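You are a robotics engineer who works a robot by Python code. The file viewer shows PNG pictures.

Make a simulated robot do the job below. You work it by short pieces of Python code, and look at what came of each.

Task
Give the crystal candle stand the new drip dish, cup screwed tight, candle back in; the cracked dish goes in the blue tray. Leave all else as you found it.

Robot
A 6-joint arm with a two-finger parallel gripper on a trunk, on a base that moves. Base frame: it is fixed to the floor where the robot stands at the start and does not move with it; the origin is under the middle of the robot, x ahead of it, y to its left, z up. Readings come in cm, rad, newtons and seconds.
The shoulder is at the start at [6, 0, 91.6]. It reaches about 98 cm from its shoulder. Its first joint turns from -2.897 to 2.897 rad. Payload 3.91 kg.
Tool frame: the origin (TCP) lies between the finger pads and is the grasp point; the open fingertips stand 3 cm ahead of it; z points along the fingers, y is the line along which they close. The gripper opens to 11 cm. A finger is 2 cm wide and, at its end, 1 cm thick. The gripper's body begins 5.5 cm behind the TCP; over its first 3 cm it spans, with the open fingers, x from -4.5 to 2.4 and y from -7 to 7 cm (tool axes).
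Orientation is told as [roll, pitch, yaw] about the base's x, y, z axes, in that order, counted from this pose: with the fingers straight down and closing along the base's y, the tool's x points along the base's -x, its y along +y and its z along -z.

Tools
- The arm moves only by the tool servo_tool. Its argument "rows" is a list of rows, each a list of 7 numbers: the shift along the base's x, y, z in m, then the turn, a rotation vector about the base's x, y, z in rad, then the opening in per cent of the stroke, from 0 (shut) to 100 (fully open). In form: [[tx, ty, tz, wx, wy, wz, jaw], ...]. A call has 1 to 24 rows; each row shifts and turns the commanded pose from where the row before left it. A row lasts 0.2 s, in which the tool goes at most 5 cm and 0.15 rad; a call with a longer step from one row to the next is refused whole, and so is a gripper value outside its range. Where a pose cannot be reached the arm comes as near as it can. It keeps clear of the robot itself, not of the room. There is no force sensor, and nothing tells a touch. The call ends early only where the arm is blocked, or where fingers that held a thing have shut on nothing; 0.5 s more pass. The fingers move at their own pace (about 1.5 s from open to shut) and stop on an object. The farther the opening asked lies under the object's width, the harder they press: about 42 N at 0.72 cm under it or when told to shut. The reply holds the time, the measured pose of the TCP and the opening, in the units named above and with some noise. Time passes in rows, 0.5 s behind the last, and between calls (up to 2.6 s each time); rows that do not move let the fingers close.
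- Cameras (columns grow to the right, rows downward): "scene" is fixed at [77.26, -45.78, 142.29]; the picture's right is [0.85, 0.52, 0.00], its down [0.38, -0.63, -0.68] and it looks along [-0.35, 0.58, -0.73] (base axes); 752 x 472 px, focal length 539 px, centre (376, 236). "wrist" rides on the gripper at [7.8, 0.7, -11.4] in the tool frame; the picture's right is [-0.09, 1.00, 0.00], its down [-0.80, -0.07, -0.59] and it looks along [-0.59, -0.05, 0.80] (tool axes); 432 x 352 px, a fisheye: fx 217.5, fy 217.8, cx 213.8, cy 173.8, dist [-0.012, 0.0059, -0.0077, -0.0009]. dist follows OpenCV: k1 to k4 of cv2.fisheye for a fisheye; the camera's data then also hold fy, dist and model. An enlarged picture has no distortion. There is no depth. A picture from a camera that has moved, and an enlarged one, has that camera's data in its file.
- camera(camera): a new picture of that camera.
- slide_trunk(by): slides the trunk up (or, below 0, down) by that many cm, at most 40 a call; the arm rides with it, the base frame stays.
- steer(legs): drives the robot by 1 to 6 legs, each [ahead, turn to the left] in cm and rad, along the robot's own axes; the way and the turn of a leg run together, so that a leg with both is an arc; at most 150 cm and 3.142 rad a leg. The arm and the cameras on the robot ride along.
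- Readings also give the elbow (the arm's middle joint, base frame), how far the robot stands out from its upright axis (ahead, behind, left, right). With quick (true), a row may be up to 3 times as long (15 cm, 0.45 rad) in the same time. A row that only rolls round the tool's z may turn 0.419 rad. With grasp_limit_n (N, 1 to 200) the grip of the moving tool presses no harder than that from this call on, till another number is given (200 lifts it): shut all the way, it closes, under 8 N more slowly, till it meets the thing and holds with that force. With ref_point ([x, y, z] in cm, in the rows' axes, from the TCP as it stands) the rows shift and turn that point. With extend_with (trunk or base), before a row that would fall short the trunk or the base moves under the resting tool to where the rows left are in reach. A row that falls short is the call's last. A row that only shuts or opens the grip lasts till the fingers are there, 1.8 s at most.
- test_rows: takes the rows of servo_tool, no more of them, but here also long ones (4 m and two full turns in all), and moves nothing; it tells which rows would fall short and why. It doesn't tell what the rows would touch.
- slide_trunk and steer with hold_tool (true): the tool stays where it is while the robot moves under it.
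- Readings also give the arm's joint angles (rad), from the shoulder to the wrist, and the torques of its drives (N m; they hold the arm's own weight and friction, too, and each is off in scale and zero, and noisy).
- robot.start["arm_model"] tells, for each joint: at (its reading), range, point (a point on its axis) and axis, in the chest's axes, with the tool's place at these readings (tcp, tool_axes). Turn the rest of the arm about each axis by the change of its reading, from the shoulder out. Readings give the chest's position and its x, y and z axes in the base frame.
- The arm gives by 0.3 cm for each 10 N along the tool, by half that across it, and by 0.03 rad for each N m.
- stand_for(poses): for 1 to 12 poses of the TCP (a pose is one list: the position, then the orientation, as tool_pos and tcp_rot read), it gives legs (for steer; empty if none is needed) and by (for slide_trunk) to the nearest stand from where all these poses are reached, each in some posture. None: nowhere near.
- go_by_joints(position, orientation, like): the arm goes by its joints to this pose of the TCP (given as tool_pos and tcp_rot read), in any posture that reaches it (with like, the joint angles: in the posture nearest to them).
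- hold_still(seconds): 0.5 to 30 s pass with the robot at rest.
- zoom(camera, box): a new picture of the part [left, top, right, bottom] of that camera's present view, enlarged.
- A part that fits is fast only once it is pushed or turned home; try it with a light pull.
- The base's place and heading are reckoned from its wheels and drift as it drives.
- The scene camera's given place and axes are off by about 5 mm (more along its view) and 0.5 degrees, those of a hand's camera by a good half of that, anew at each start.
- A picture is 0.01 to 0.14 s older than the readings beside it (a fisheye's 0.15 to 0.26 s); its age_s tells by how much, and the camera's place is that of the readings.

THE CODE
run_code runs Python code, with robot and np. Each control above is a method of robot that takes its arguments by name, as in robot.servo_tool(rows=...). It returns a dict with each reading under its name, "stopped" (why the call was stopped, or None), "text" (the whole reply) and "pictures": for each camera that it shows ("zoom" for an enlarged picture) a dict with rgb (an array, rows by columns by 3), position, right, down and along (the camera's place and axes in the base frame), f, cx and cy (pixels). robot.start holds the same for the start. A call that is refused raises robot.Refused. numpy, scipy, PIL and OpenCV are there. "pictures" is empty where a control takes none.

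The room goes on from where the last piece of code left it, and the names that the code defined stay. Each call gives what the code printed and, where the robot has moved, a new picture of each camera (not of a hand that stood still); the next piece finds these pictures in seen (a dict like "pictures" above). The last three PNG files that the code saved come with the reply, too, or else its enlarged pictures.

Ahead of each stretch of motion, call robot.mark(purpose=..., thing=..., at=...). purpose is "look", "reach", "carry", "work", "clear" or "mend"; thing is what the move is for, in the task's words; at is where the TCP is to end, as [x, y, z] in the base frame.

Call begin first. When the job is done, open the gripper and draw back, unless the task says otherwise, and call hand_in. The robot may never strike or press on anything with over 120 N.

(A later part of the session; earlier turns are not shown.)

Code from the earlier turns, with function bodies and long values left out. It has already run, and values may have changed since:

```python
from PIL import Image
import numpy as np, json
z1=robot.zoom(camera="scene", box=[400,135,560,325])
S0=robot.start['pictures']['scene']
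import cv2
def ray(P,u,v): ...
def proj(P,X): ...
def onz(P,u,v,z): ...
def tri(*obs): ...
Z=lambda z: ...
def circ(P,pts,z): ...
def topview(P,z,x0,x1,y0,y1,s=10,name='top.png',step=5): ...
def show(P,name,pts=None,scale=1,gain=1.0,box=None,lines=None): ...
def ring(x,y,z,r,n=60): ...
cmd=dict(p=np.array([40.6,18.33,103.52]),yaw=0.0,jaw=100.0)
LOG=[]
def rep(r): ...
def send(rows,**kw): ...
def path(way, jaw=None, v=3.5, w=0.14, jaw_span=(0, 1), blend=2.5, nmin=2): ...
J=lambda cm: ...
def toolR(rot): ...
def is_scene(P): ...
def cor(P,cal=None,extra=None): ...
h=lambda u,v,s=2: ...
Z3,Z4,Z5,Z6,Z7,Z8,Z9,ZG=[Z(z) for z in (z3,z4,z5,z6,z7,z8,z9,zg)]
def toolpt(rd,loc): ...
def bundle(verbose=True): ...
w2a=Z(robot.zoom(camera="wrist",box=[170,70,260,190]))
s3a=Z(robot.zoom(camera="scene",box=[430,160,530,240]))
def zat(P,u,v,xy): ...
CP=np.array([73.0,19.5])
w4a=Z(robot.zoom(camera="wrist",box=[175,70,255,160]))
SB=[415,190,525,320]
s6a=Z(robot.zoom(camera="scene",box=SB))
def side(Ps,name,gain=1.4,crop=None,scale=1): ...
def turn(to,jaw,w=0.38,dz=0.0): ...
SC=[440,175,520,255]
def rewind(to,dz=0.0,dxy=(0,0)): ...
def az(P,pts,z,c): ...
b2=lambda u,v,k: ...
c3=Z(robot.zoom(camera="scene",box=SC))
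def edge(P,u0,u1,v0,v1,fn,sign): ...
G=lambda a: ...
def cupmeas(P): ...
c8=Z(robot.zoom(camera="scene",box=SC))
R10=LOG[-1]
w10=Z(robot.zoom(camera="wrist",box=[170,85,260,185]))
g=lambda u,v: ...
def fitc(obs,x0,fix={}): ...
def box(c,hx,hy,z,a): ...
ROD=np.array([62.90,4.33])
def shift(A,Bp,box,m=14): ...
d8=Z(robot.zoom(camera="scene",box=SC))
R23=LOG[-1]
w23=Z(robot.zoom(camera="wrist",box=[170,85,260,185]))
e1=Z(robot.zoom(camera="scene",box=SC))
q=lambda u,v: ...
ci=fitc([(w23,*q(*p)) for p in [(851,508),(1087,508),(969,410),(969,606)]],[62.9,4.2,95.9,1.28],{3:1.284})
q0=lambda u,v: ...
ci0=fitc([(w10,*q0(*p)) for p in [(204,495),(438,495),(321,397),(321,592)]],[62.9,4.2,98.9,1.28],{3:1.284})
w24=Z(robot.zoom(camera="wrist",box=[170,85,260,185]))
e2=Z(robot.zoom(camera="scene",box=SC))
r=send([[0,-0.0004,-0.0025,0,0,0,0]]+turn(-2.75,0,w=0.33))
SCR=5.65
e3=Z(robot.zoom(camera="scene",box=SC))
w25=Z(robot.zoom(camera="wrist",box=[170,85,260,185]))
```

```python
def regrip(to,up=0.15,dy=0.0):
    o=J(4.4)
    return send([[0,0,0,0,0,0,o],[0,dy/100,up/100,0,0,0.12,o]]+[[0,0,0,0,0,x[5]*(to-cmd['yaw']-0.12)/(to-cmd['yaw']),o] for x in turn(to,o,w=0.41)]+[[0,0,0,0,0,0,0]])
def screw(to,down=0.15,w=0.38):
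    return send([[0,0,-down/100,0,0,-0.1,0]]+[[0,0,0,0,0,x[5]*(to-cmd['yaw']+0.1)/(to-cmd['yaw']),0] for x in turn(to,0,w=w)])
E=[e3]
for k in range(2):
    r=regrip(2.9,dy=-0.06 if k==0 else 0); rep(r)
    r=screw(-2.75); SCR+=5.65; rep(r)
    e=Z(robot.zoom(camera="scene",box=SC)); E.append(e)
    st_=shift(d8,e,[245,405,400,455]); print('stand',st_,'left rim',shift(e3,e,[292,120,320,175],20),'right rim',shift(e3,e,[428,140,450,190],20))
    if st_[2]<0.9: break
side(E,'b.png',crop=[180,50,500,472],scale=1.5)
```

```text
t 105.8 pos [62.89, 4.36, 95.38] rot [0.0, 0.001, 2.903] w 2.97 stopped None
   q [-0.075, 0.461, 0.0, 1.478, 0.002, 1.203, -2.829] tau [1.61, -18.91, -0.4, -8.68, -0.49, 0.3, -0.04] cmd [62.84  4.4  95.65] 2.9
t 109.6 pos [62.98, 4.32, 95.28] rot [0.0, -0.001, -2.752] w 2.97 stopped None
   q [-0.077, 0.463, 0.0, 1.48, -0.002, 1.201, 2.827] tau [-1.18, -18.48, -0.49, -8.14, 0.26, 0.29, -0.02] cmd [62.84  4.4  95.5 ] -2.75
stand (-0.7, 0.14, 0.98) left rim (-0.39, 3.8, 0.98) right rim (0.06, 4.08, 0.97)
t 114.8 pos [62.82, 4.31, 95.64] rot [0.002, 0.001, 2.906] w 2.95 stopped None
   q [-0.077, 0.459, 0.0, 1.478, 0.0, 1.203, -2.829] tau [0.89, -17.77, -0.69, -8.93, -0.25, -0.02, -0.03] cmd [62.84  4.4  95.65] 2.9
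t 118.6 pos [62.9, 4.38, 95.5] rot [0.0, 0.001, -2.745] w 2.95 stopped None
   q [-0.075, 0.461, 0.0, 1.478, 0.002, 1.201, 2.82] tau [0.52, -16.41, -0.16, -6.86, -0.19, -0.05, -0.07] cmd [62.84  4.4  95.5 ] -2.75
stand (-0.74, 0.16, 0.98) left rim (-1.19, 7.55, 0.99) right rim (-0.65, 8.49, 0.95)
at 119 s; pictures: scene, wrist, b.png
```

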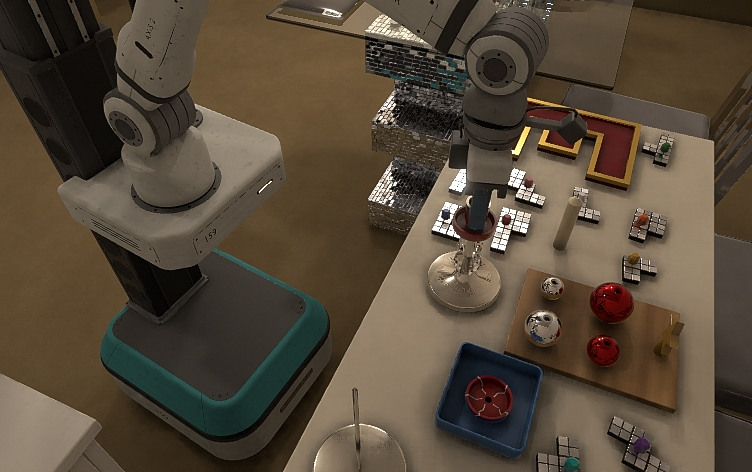

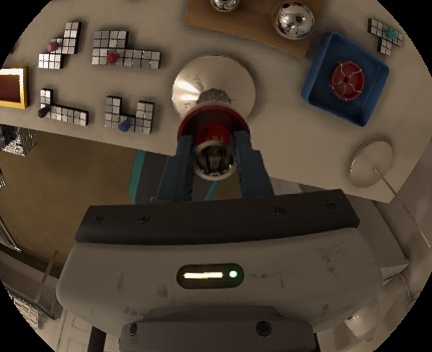

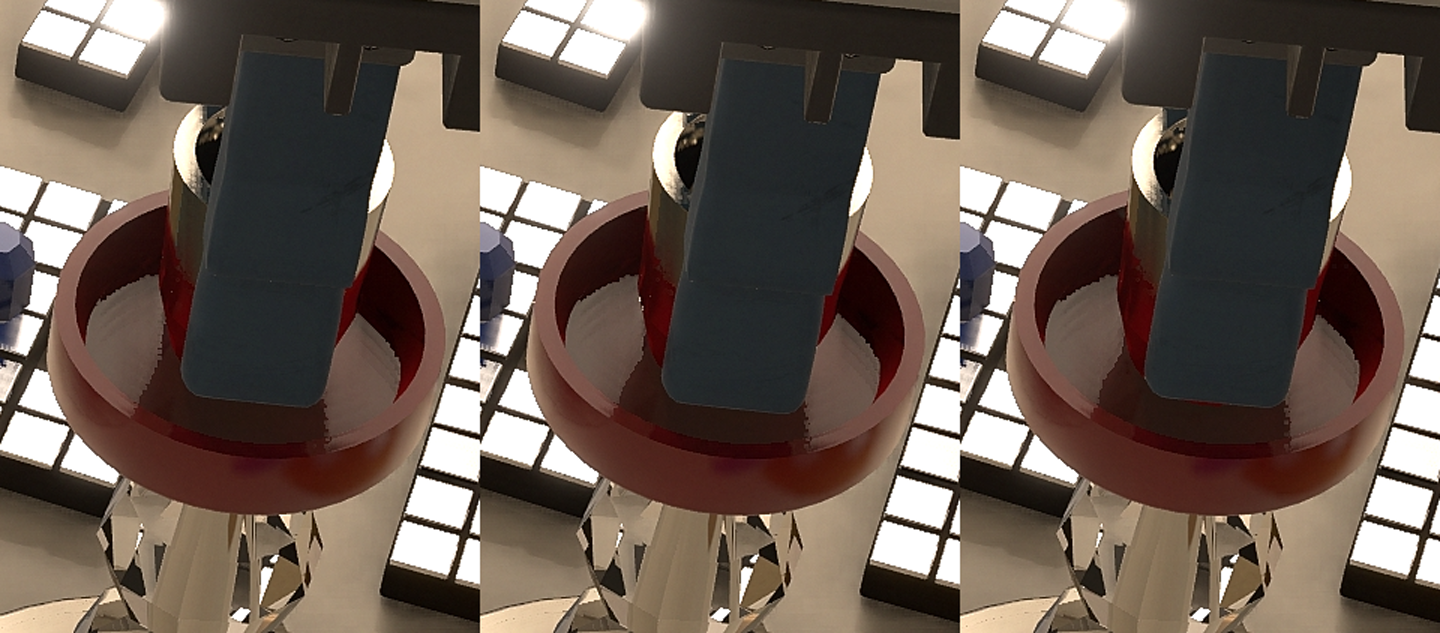

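```python
r=regrip(2.9); rep(r)
for to in (-2.1,-2.75):
    y0=cmd['yaw']
    r=screw(to,down=0.2) if to==-2.1 else send(turn(to,0,w=0.25))
    SCR+=y0-to; rep(r)
    e=Z(robot.zoom(camera="scene",box=SC)); E.append(e)
    st_=shift(d8,e,[245,405,400,455]); print(SCR,'stand',st_,'left rim',shift(e3,e,[292,120,320,175],20),'right rim',shift(e3,e,[428,140,450,190],20))
    if st_[2]<0.9 or abs(r['joint torques'][6]+0.05)>0.2: break
side(E[-3:],'b.png',crop=[180,50,500,472],scale=1.5)
```

```text
t 123.3 pos [62.92, 4.3, 95.5] rot [0.003, -0.003, 2.907] w 2.95 stopped None
   q [-0.077, 0.463, 0.0, 1.473, -0.002, 1.206, -2.829] tau [1.25, -19.88, -0.28, -9.23, -0.37, -0.01, -0.01] cmd [62.84  4.4  95.65] 2.9
t 126.9 pos [63.02, 4.35, 95.42] rot [0.004, -0.001, -2.097] w 2.94 stopped None
   q [-0.079, 0.463, 0.0, 1.478, -0.002, 1.199, 2.176] tau [1.15, -16.47, -0.47, -7.28, -0.34, 0.7, -0.08] cmd [62.84  4.4  95.45] -2.1
21.950000000000003 stand (-0.8, 0.17, 0.99) left rim (-20.0, -7.71, 0.64) right rim (-14.73, -8.78, 0.41)
t 128.0 pos [63.05, 4.32, 95.4] rot [0.002, -0.001, -2.746] w 2.94 stopped None
   q [-0.077, 0.463, 0.0, 1.477, -0.003, 1.201, 2.826] tau [1.44, -18.14, -0.25, -7.56, -0.33, 0.83, -0.03] cmd [62.84  4.4  95.45] -2.75
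22.6 stand (-0.83, 0.18, 0.99) left rim (-1.54, 11.47, 0.92) right rim (2.81, 8.52, 0.79)
at 128 s; pictures: scene, wrist, b.png
```

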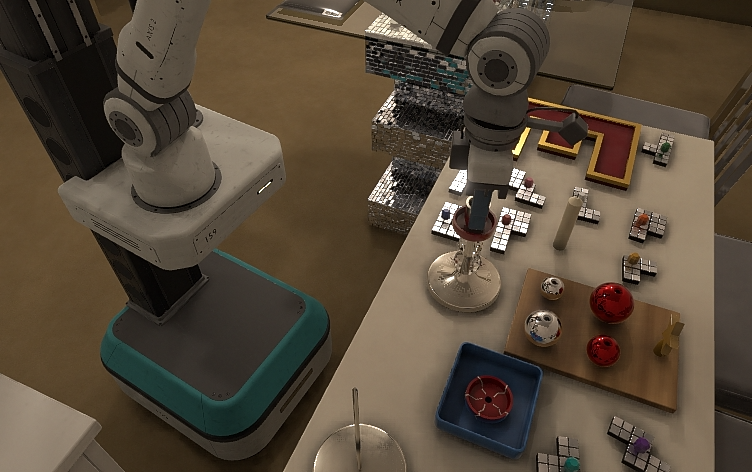

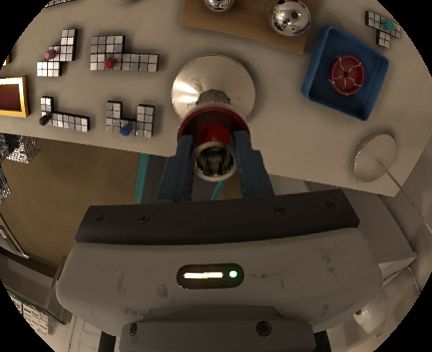

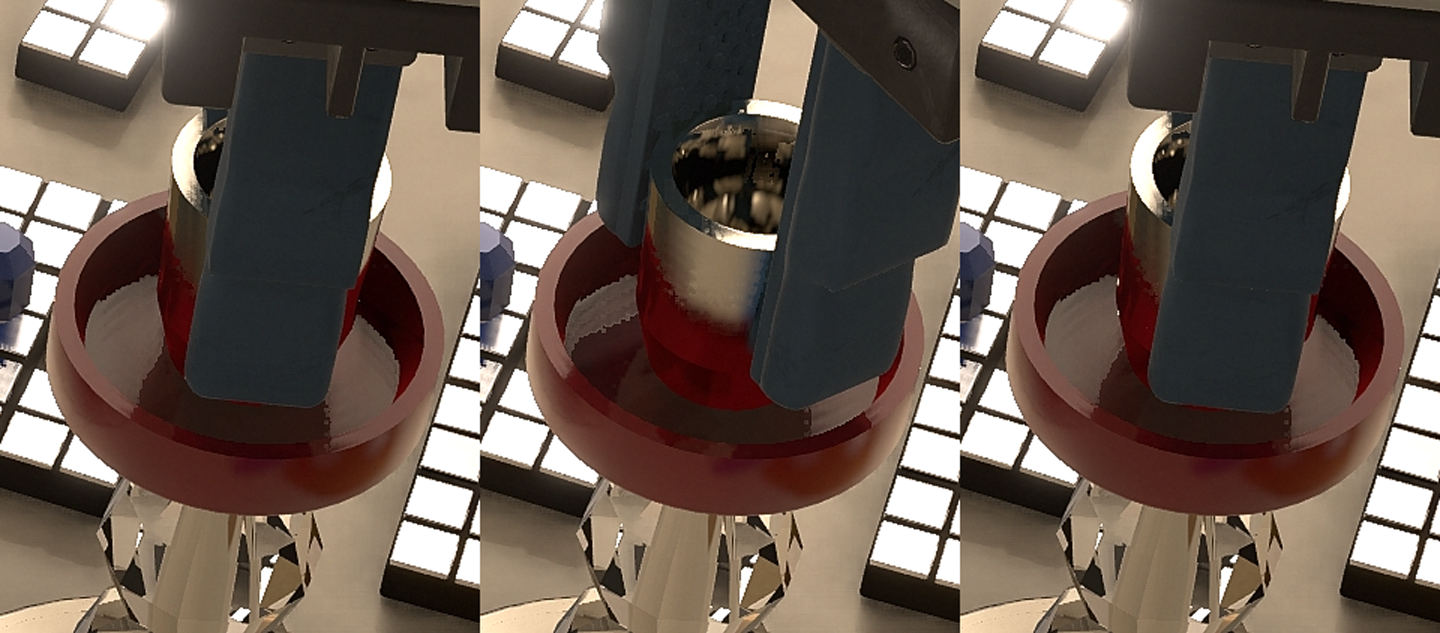

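```python
r=regrip(0.9,up=0.17,dy=0.03); rep(r)
F0=Z(robot.zoom(camera="scene",box=SB)); F=[F0]
for k in range(10):
    step=0.35
    r=send([[0,0,-0.0015 if k==0 else 0,0,0,-0.11,0],[0,0,0,0,0,-0.13,0],[0,0,0,0,0,-0.11,0]]); SCR+=step
    f_=Z(robot.zoom(camera="scene",box=SB)); F.append(f_)
    st_=shift(F[-2],f_,[320,200,415,305],6)
    print(round(SCR,2),'yaw',round(cmd['yaw'],3),r['tcp_rot'][2],'tau',r['joint torques'],'z',r['tool_pos'][2],'stand',st_)
    if r['stopped'] or st_[2]<0.85 or abs(r['joint torques'][6]+0.05)>0.17: break
side(F[-3:],'a.png',crop=[200,0,520,472],scale=1.5)
```

```text
t 131.7 pos [62.9, 4.35, 95.52] rot [0.0, 0.0, 0.908] w 2.98 stopped None
   q [-0.075, 0.461, 0.0, 1.478, 0.0, 1.203, -0.831] tau [-0.32, -18.07, -0.45, -8.58, 0.18, -0.05, -0.08] cmd [62.84  4.43 95.62] 0.9
22.95 yaw 0.55 0.556 tau [-1.37, -16.32, -0.41, -7.3, 0.66, -0.33, -0.01] z 95.51 stand (0.0, -0.01, 1.0)
23.3 yaw 0.2 0.202 tau [-2.19, -16.3, -0.85, -7.78, 0.51, -0.36, -0.02] z 95.53 stand (0.01, -0.01, 1.0)
23.65 yaw -0.15 -0.145 tau [0.38, -15.74, -0.4, -7.33, -0.03, 0.17, 0.01] z 95.53 stand (0.0, 0.01, 1.0)
24.0 yaw -0.5 -0.496 tau [0.17, -15.94, -0.3, -7.78, 0.02, 0.15, 0.02] z 95.49 stand (-0.0, 0.0, 1.0)
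24.35 yaw -0.85 -0.848 tau [0.37, -16.59, -0.47, -8.06, -0.07, 0.17, -0.02] z 95.48 stand (-0.0, 0.0, 1.0)
24.7 yaw -1.2 -1.198 tau [2.17, -16.6, -0.35, -6.29, -0.64, 0.21, -0.02] z 95.47 stand (-0.02, -0.0, 1.0)
25.05 yaw -1.55 -1.548 tau [0.82, -17.31, -0.29, -6.68, -0.44, 0.28, -0.02] z 95.54 stand (-0.03, -0.02, 1.0)
25.4 yaw -1.9 -1.886 tau [0.95, -17.46, -0.57, -6.66, 0.03, 0.63, 0.17] z 95.53 stand (-0.06, 0.0, 1.0)
at 139 s; pictures: scene, wrist, a.png
```

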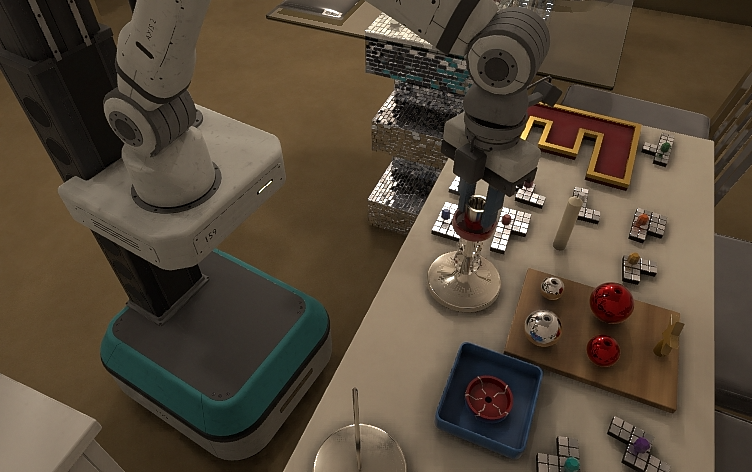

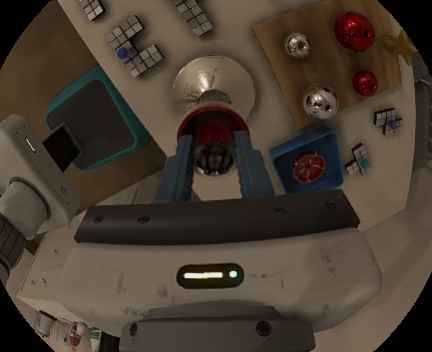

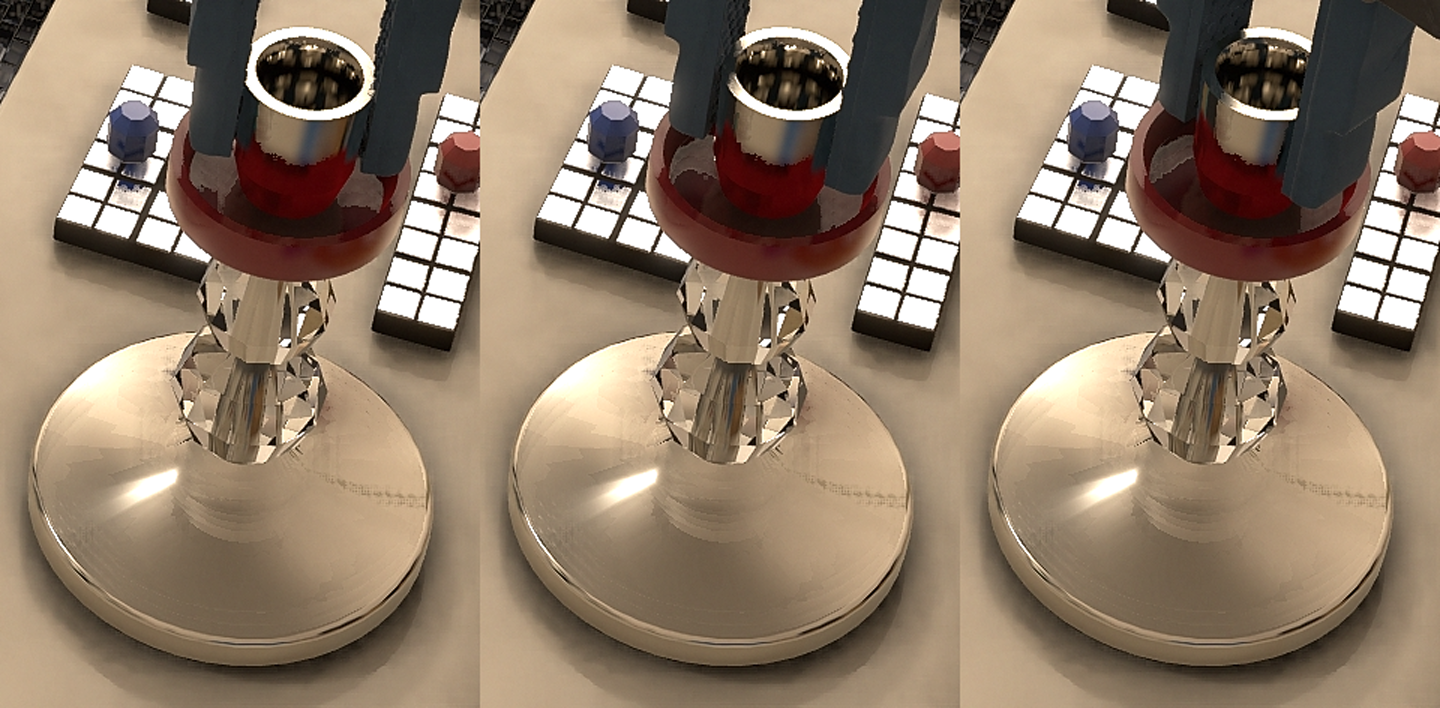

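```python
r=send([[0,0,0,0,0,-0.07,0],[0,0,0,0,0,-0.07,0]]); SCR+=0.14; rep(r)
f_=Z(robot.zoom(camera="scene",box=SB)); F.append(f_); print(shift(F[-2],f_,[320,200,415,305],6))
side([s6a]+F[-2:],'a.png',crop=[200,0,520,472],scale=1.5)
```

```text
t 139.6 pos [63.01, 4.42, 95.53] rot [0.0, -0.003, -2.021] w 2.97 stopped None
   q [-0.077, 0.463, 0.0, 1.477, -0.002, 1.203, 2.1] tau [1.02, -17.01, -0.4, -7.45, 0.28, 0.87, 0.22] cmd [62.84  4.43 95.47] -2.04
(-1.03, 0.35, 0.96)
at 140 s; pictures: scene, wrist, a.png
```

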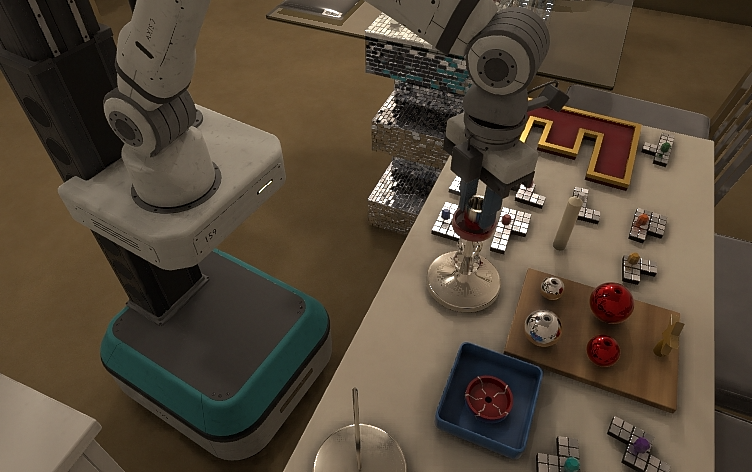

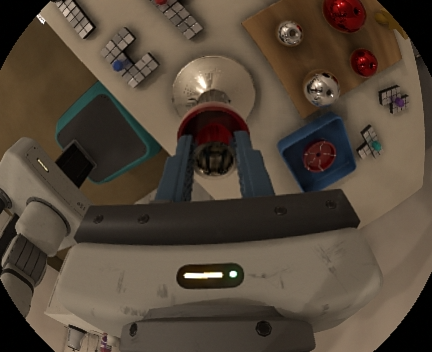

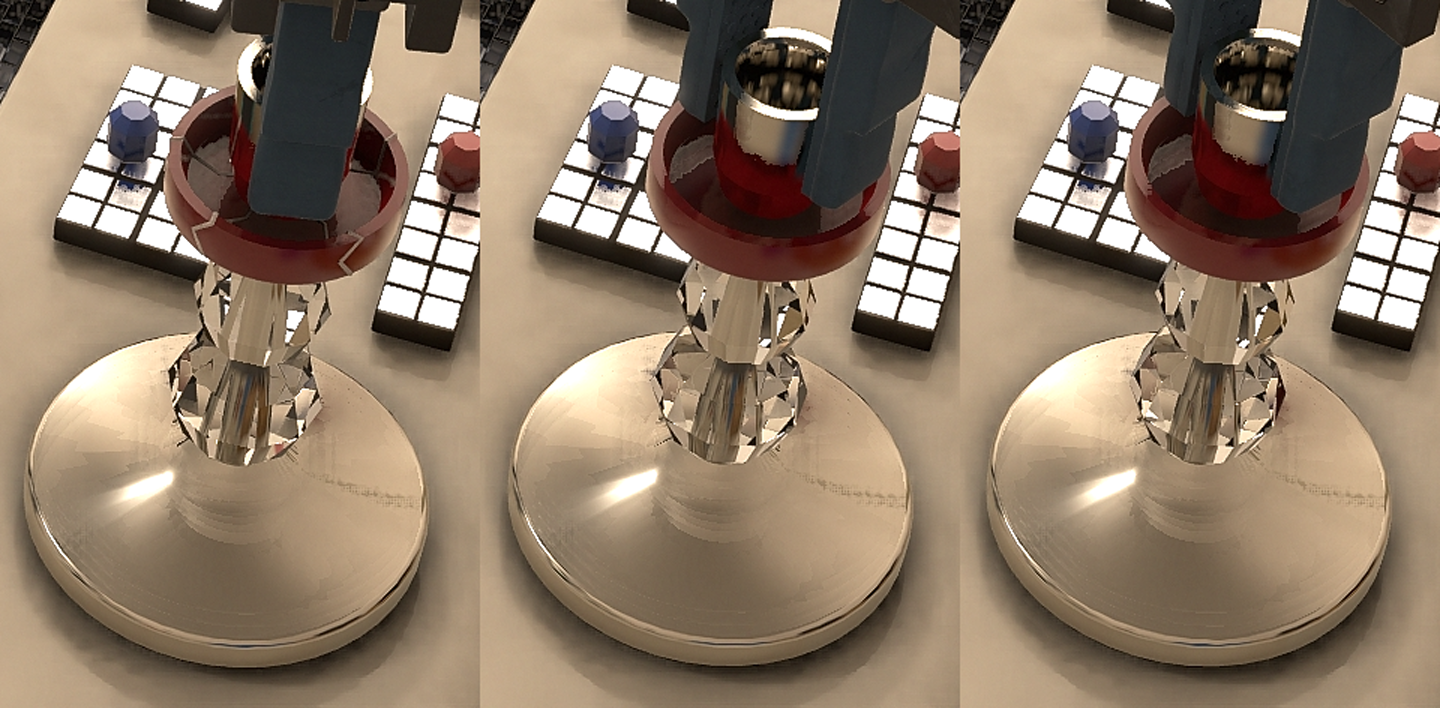

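```python
r=send([[0,0,0,0,0,-0.06,0],[0,0,0,0,0,-0.08,0],[0,0,0,0,0,-0.06,0]]); SCR+=0.2; rep(r)
f_=Z(robot.zoom(camera="scene",box=SB)); F.append(f_); print(shift(F[-2],f_,[320,200,415,305],6),shift(s6a,f_,[320,200,415,305],6))
side([s6a]+F[-2:],'a.png',crop=[290,170,450,330],scale=3)
e9=Z(robot.zoom(camera="scene",box=SC)); print(cupmeas(e9)); show(e9,'b.png',None,1.5,1.5)
```

```text
t 140.5 pos [62.99, 4.39, 95.49] rot [0.002, 0.001, -2.223] w 3.04 stopped None
   q [-0.077, 0.461, 0.0, 1.478, -0.002, 1.199, 2.3] tau [0.66, -16.92, -0.5, -7.77, 0.11, 0.23, 0.35] cmd [62.84  4.43 95.47] -2.24
(-1.21, 0.21, 0.89) (4.29, -3.26, 0.39)
(310.38, 394.26)
at 141 s; pictures: scene, wrist, a.png, b.png
```

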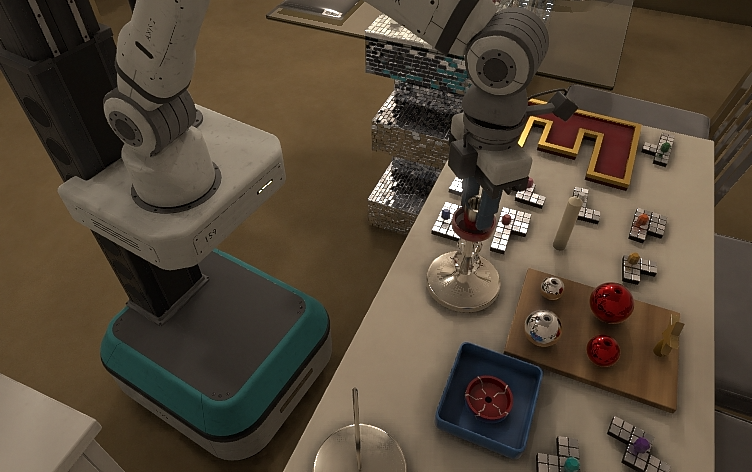

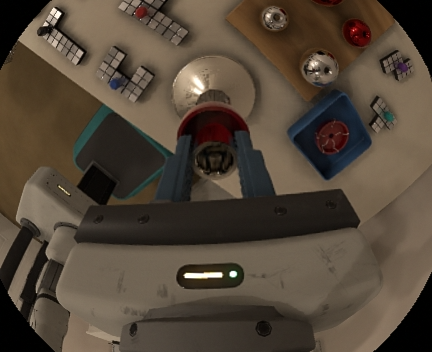

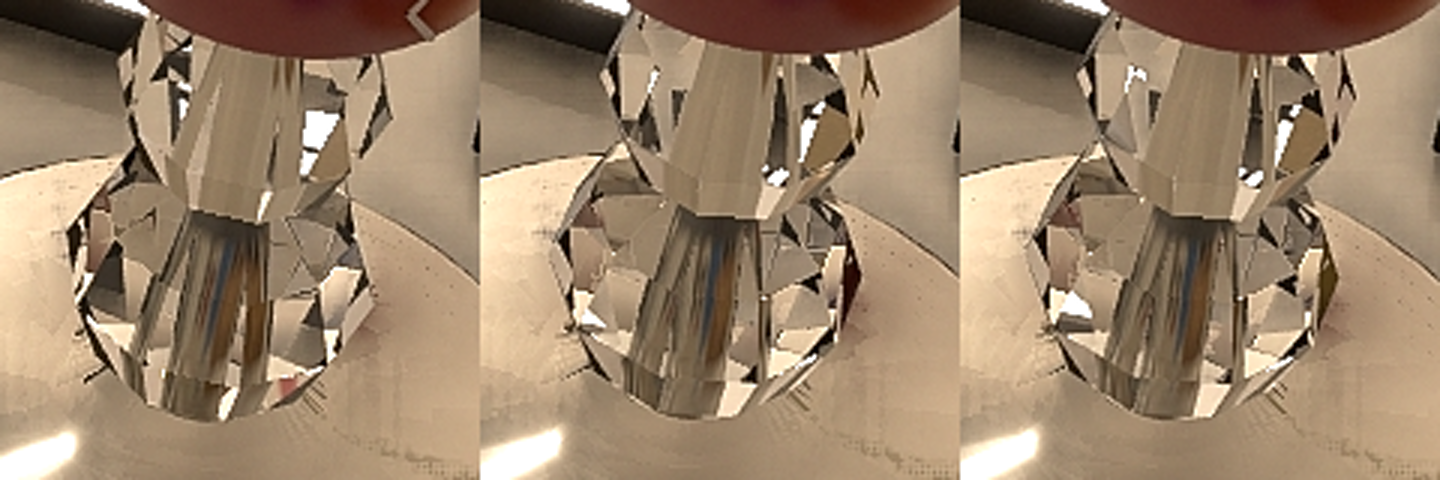

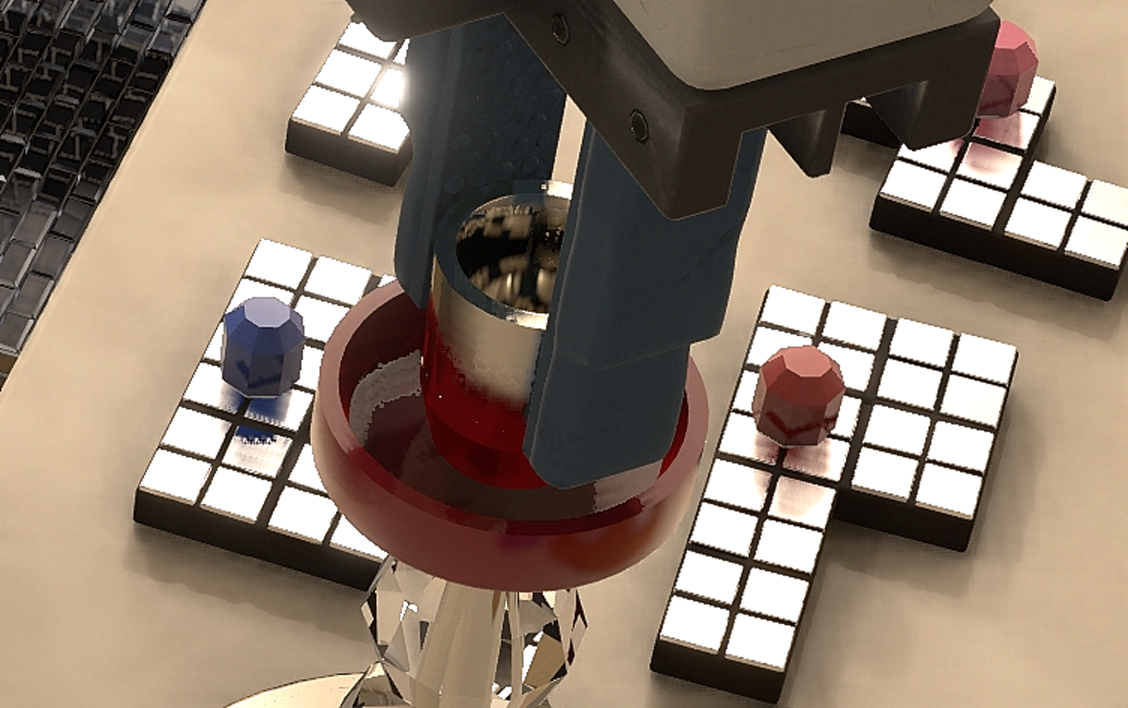

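```python
robot.mark(purpose="clear",thing="cup",at=[62.84,4.43,101])
r=send([[0,0,0.0008,0,0,0.015,0],[0,0,0,0,0,0,J(5.0)]]); rep(r)
robot.mark(purpose="reach",thing="candle",at=[73.05,19.4,86.35])
r=send(path([(*cmd['p'][:2],102.0,-2.1),(73.05,19.42,99.5,-1.4),(73.05,19.42,86.4,-1.3)],blend=3)); rep(r); R30=LOG[-1]
w30=Z(robot.zoom(camera="wrist",box=[175,70,255,160]))
u,v=proj(cor(S0),[*CP,80])[0]
s30=Z(robot.zoom(camera="scene",box=[int(u-50),int(v-45),int(u+50),int(v+35)]))
s31=Z(robot.zoom(camera="scene",box=[430,160,530,240])); s32=Z(robot.zoom(camera="scene",box=SB))
side([w4a,w30],'a.png',scale=1.4); show(s30,'b.png',None,1,1.4); side([s3a,s31],'c.png',crop=[190,180,500,472],scale=2.2)
print('cup rim vs start',shift(s3a,s31,[285,205,440,315]),'foot vs start',shift(s6a,s32,[212,330,490,450]))
```

```text
t 141.4 pos [62.83, 4.24, 95.45] rot [0.002, 0.001, -2.225] w 4.97 stopped None
   q [-0.077, 0.459, 0.0, 1.48, -0.002, 1.201, 2.302] tau [0.43, -18.55, -0.66, -9.03, -0.09, 0.17, 0.01] cmd [62.84  4.43 95.55] -2.225
t 144.3 pos [73.3, 19.27, 86.33] rot [0.003, 0.002, -1.296] w 4.97 stopped None
   q [-0.279, 0.887, 0.0, 0.979, 0.002, 1.272, 1.578] tau [0.36, -24.83, -0.5, -9.31, 0.0, 0.16, -0.02] cmd [73.05 19.42 86.4 ] -1.3
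cup rim vs start (1.06, -0.68, 0.98) foot vs start (0.77, -0.12, 0.79)
at 144 s; pictures: scene, wrist, a.png, b.png, c.png
```

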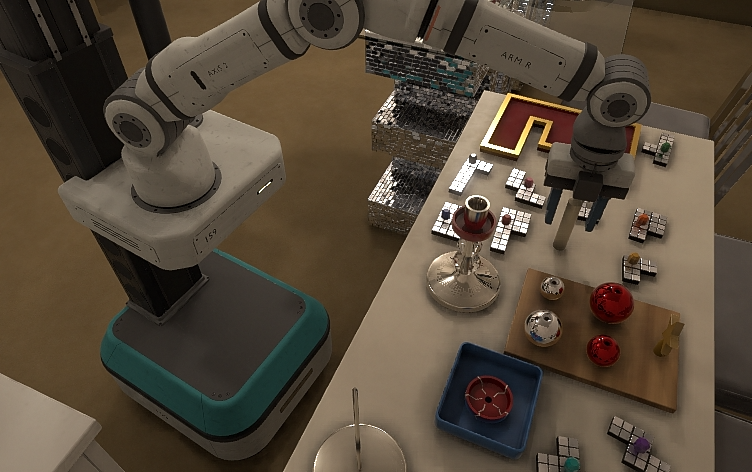

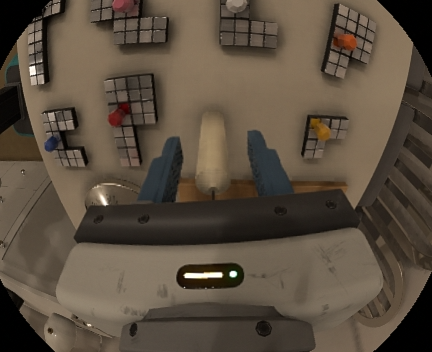

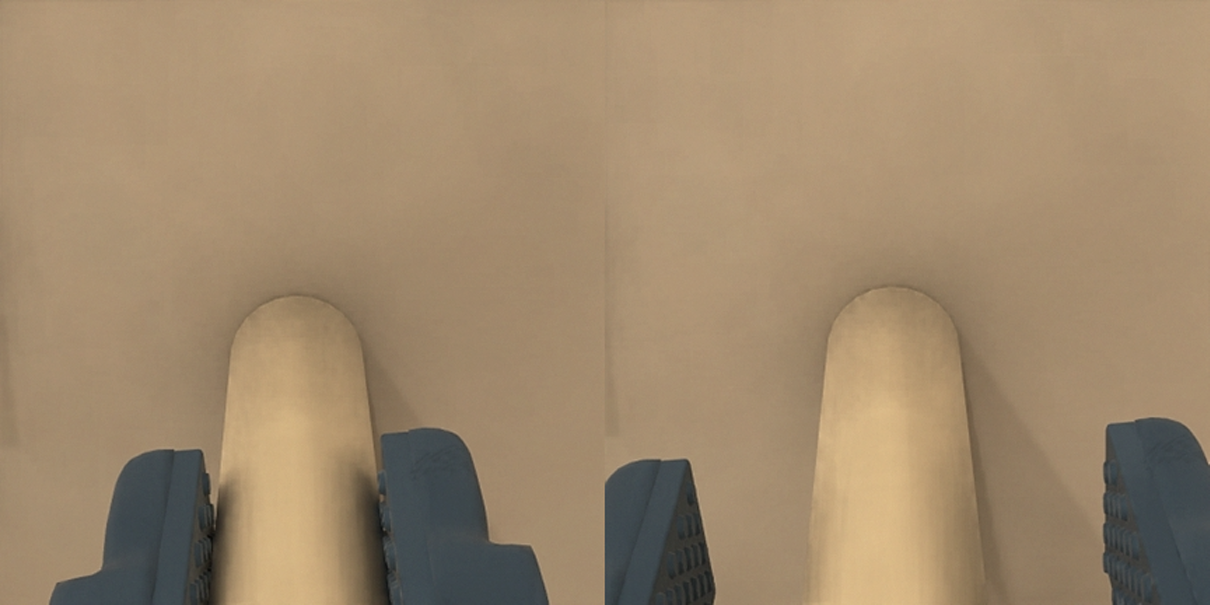

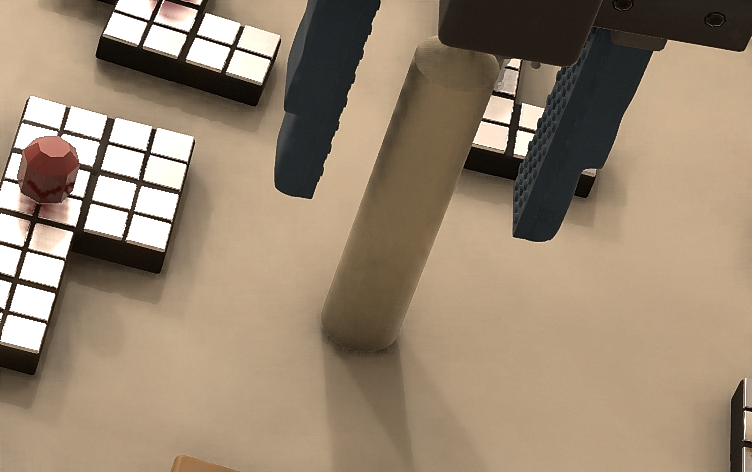

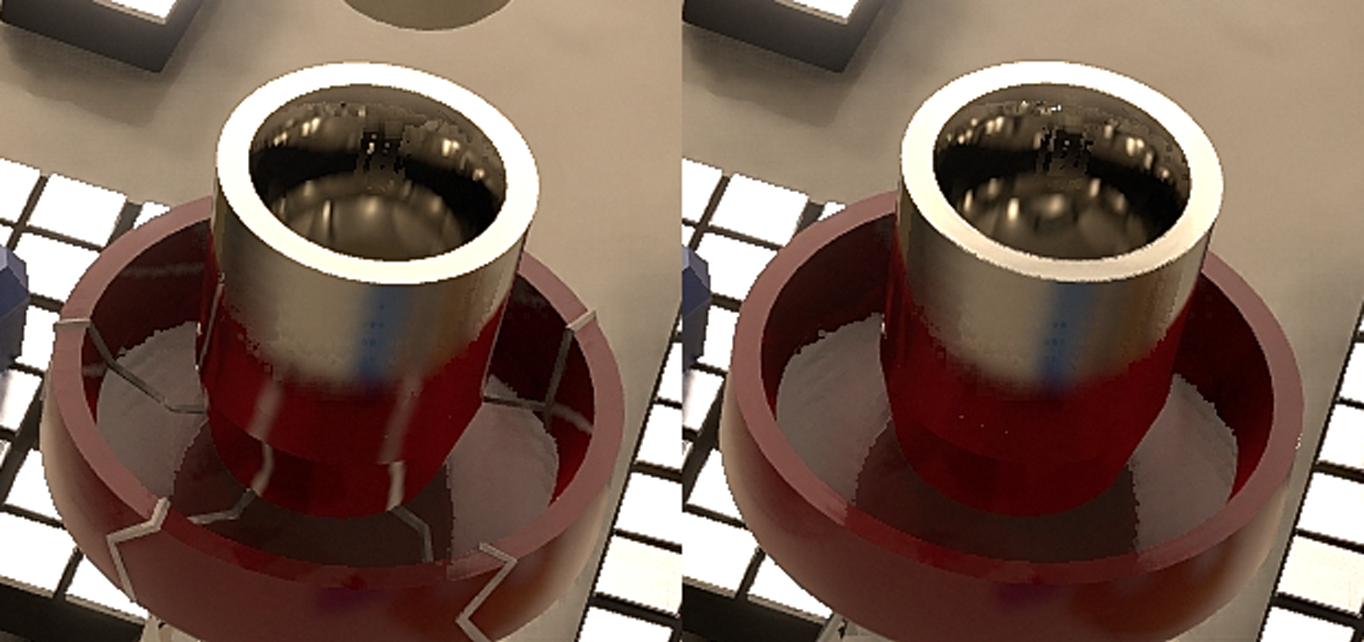

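```python
AX=np.array([62.86,4.19])
r=send([[-0.0017,0.001,0,0,0,0,J(4)],[0,0,0,0,0,0,0]],grasp_limit_n=15); rep(r)
robot.mark(purpose="carry",thing="candle",at=[*AX,100.7])
if 1.7<r['width']<2.3:
    r=send(path([(*cmd['p'][:2],92,-1.3),(71,16.5,106.5,-1.3),(*AX,106.5,-1.3),(*AX,104.0,-1.3)],blend=5)); rep(r); R31=LOG[-1]
w31=Z(robot.zoom(camera="wrist",box=[175,60,255,150])); s33=Z(robot.zoom(camera="scene",box=[430,160,530,240]))
show(w31,'a.png',None,2,1.4); show(s33,'b.png',None,2.5,1.4,box=[200,80,520,400])
```

```text
t 146.9 pos [73.25, 19.54, 86.34] rot [0.001, 0.002, -1.296] w 2.03 stopped None
   q [-0.281, 0.887, 0.0, 0.979, 0.002, 1.276, 1.58] tau [0.4, -24.96, -0.65, -9.33, -0.07, 0.21, -0.06] cmd [72.88 19.52 86.4 ] -1.3
t 149.7 pos [63.01, 4.06, 104.0] rot [0.001, 0.002, -1.296] w 2.03 stopped None
   q [-0.072, 0.428, 0.0, 1.299, 0.002, 1.417, 1.37] tau [0.05, -17.63, -0.53, -9.6, -0.2, 0.2, -0.06] cmd [ 62.86   4.19 104.  ] -1.3
at 150 s; pictures: scene, wrist, a.png, b.png
```

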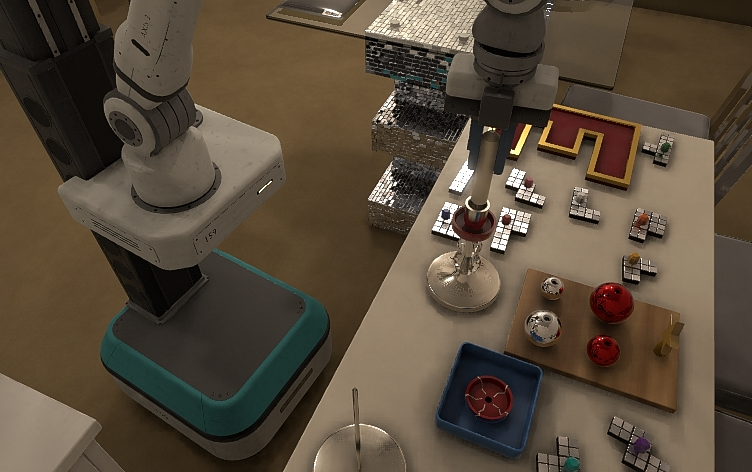

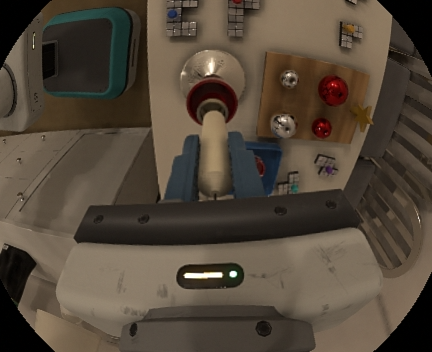

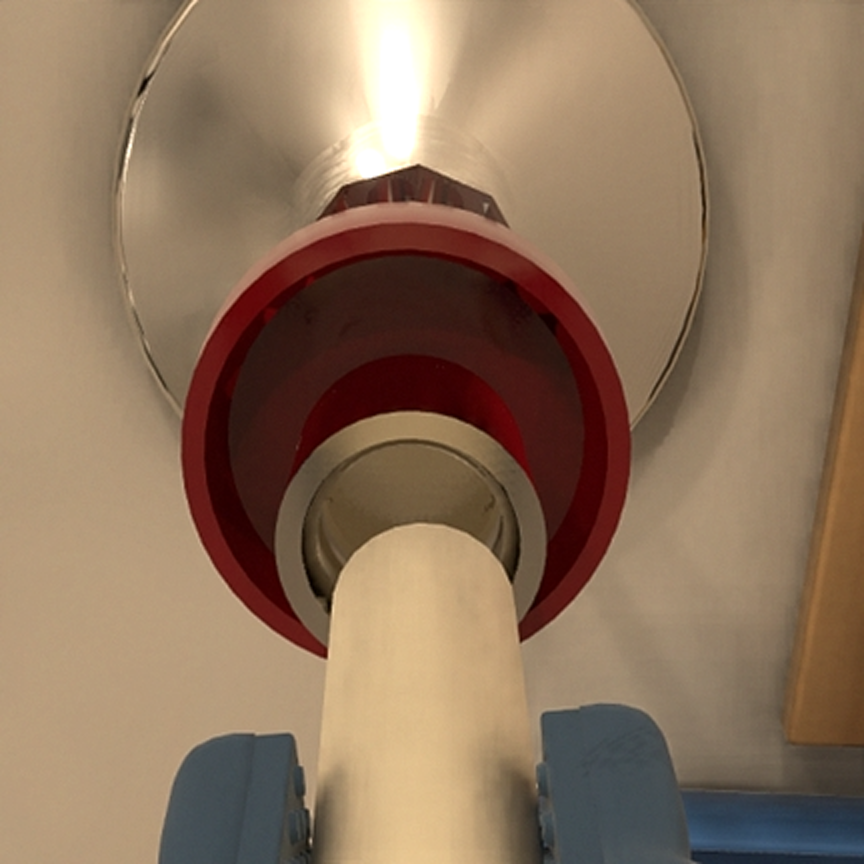

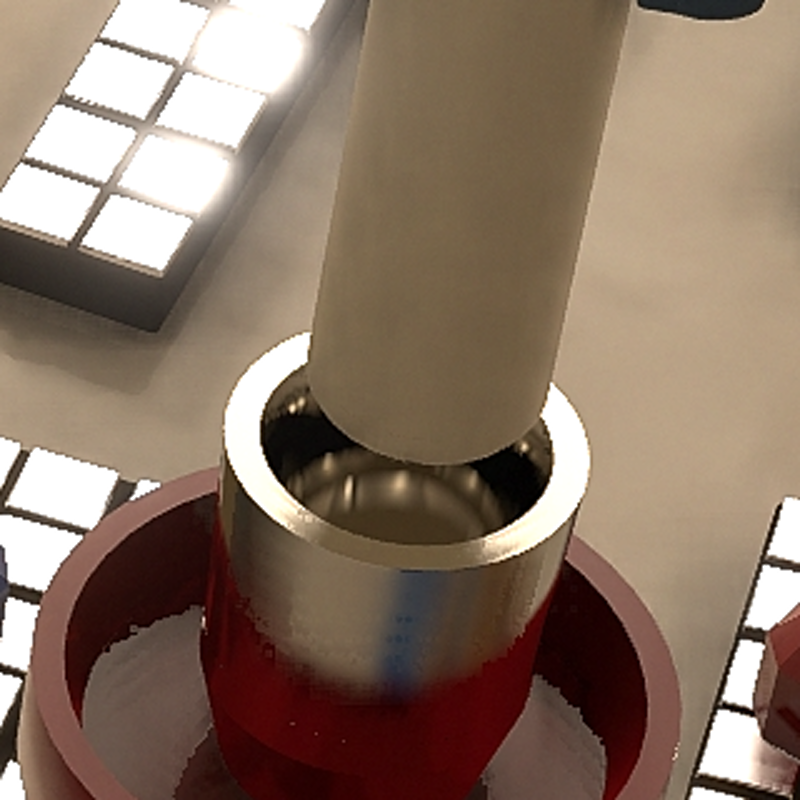

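```python
m=lambda u,v:(200+u/2.5,80+v/2.5)
cb=fitc([(s33,*m(*p)) for p in [(308,380),(430,465),(546,400),(350,437),(505,445)]]+[(w31,*h(*p)) for p in [(422,523),(332,610),(516,605),(360,548),(487,548)]],[62.9,4.2,96,1.04])
cc=fitc([(s33,*m(*p)) for p in [(261,435),(553,455),(408,543),(300,505),(510,522)]]+[(w31,*h(*p)) for p in [(302,545),(520,540),(411,438)]],[62.9,4.2,94.9,1.28])
print(cb,cc); dxy=cc[0][:2]-cb[0][:2]; print(dxy)
assert np.linalg.norm(dxy)<0.4
T=cmd['p'][:2]+dxy
r=send([[dxy[0]/100,dxy[1]/100,-0.003,0,0,0,0]]+[[0,0,-d/100,0,0,0,0] for d in (0.4,0.6,0.7,0.6,0.4,0.25,0.1)]); rep(r); R32=LOG[-1]
w32=Z(robot.zoom(camera="wrist",box=[170,70,260,190])); s34=Z(robot.zoom(camera="scene",box=[445,140,525,220]))
side([w2a,w32],'a.png',scale=1.4); side([Z8,s34],'b.png',crop=[220,0,520,472],scale=1.6)
```

```text
(array([62.961,  3.926, 95.926,  1.049]), 0.057) (array([62.784,  4.255, 94.822,  1.294]), 0.068)
[-0.177  0.329]
t 151.5 pos [62.85, 4.45, 100.85] rot [0.001, 0.002, -1.296] w 2.03 stopped None
   q [-0.077, 0.431, 0.0, 1.381, 0.002, 1.33, 1.375] tau [0.63, -16.52, -0.51, -8.03, -0.12, -0.04, -0.05] cmd [ 62.68   4.52 100.65] -1.3
at 152 s; pictures: scene, wrist, a.png, b.png
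```

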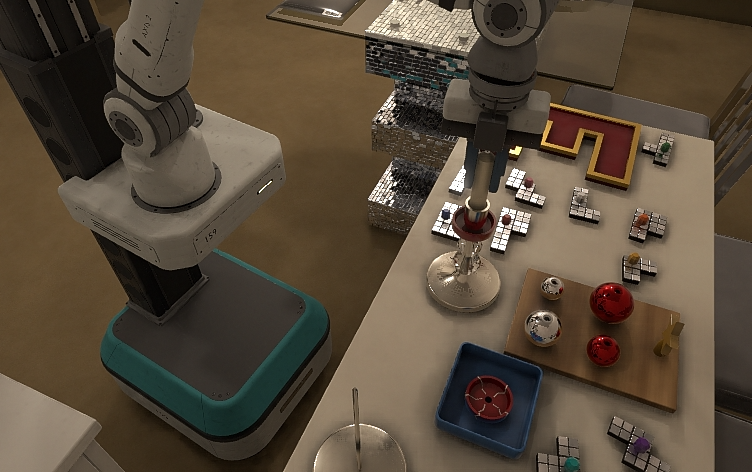

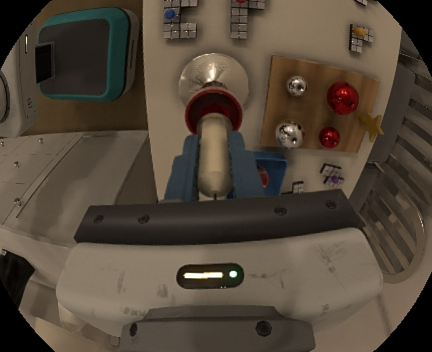

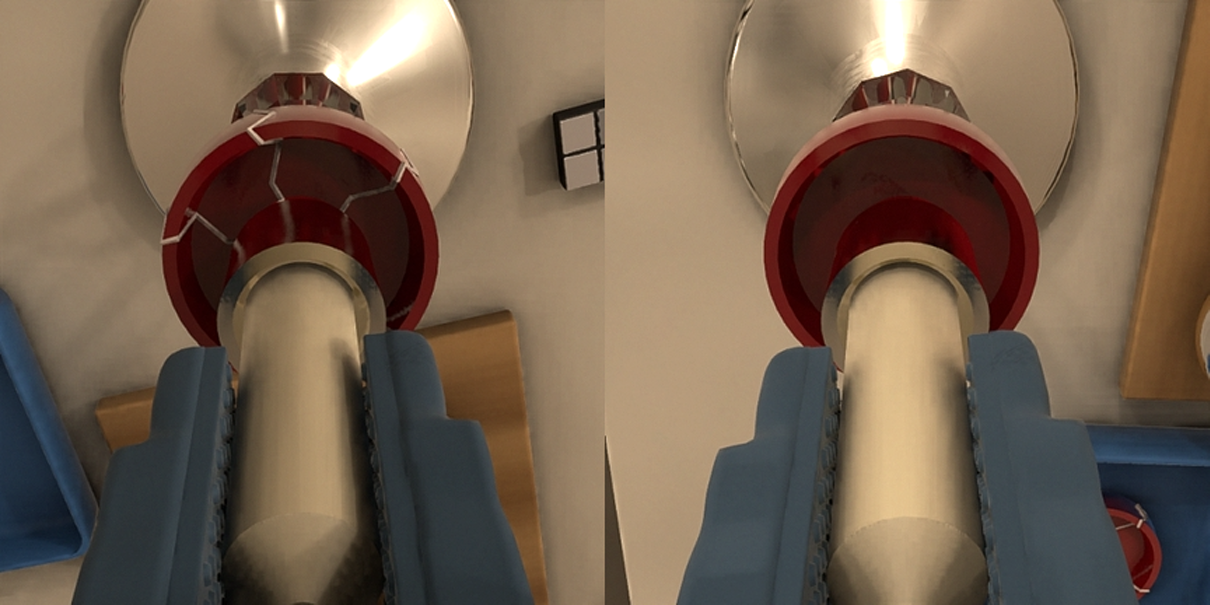

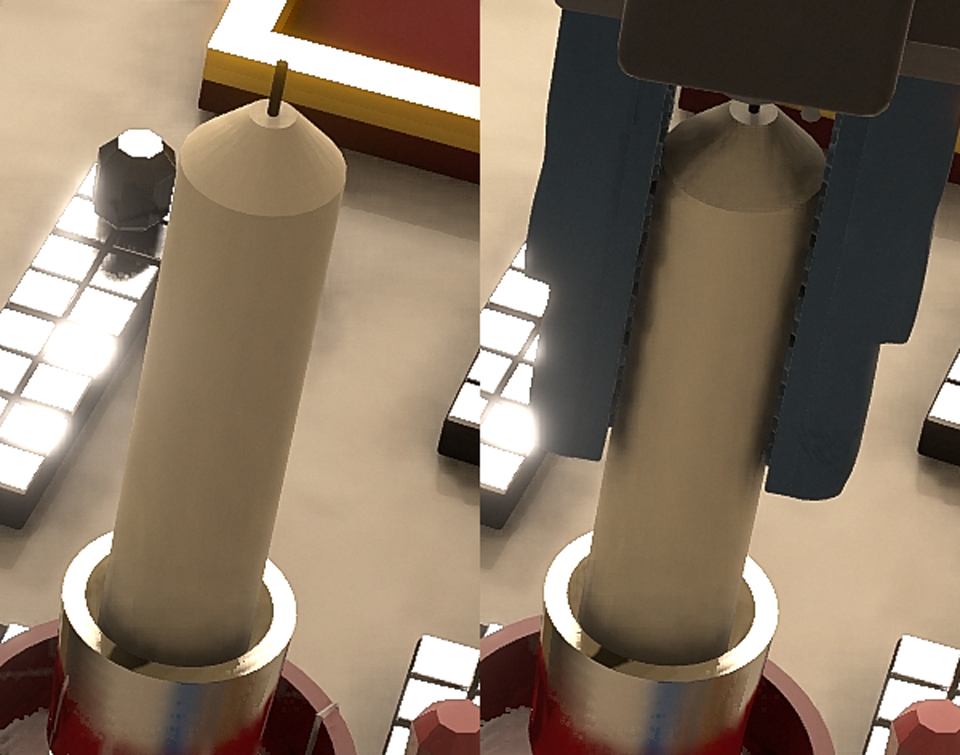

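```python
robot.mark(purpose="clear",thing="candle",at=[50,8,114])
r=send([[0,0,0.001,0,0,0,0],[0,0,0,0,0,0,J(6.0)]])
r=send(path([(*cmd['p'][:2],113.0,-1.3),(50,8,114,-1.3)],blend=4,jaw=100,jaw_span=(0.1,0.9))); rep(r)
f1=Z(robot.zoom(camera="scene",box=[400,135,560,325])); f2=Z(robot.zoom(camera="scene",box=[445,140,525,220]))
SF=robot.camera(camera="scene")['pictures']['scene']
side([Z(z1),f1],'a.png',crop=[200,0,520,472],scale=1.7,gain=1.3); side([Z8,f2],'b.png',crop=[220,0,520,472],scale=1.6)
dd=np.abs(cv2.GaussianBlur(SF['rgb'].astype(float),(0,0),1)-cv2.GaussianBlur(S0['rgb'].astype(float),(0,0),1))
Image.fromarray(np.clip(dd*4,0,255).astype(np.uint8)).save('c.png')
print(shift(Z8,f2,[335,30,440,140]))
```

```text
t 154.8 pos [49.97, 8.09, 113.9] rot [-0.001, -0.004, -1.3] w 10.94 stopped None
   q [-0.183, 0.096, 0.0, 1.489, -0.003, 1.557, 1.484] tau [0.75, -11.38, -0.62, -9.39, 0.01, 0.2, -0.08] cmd [ 50.   8. 114.] -1.3
(-0.09, -0.4, 0.99)
at 155 s; pictures: scene, wrist, a.png, b.png, c.png
```

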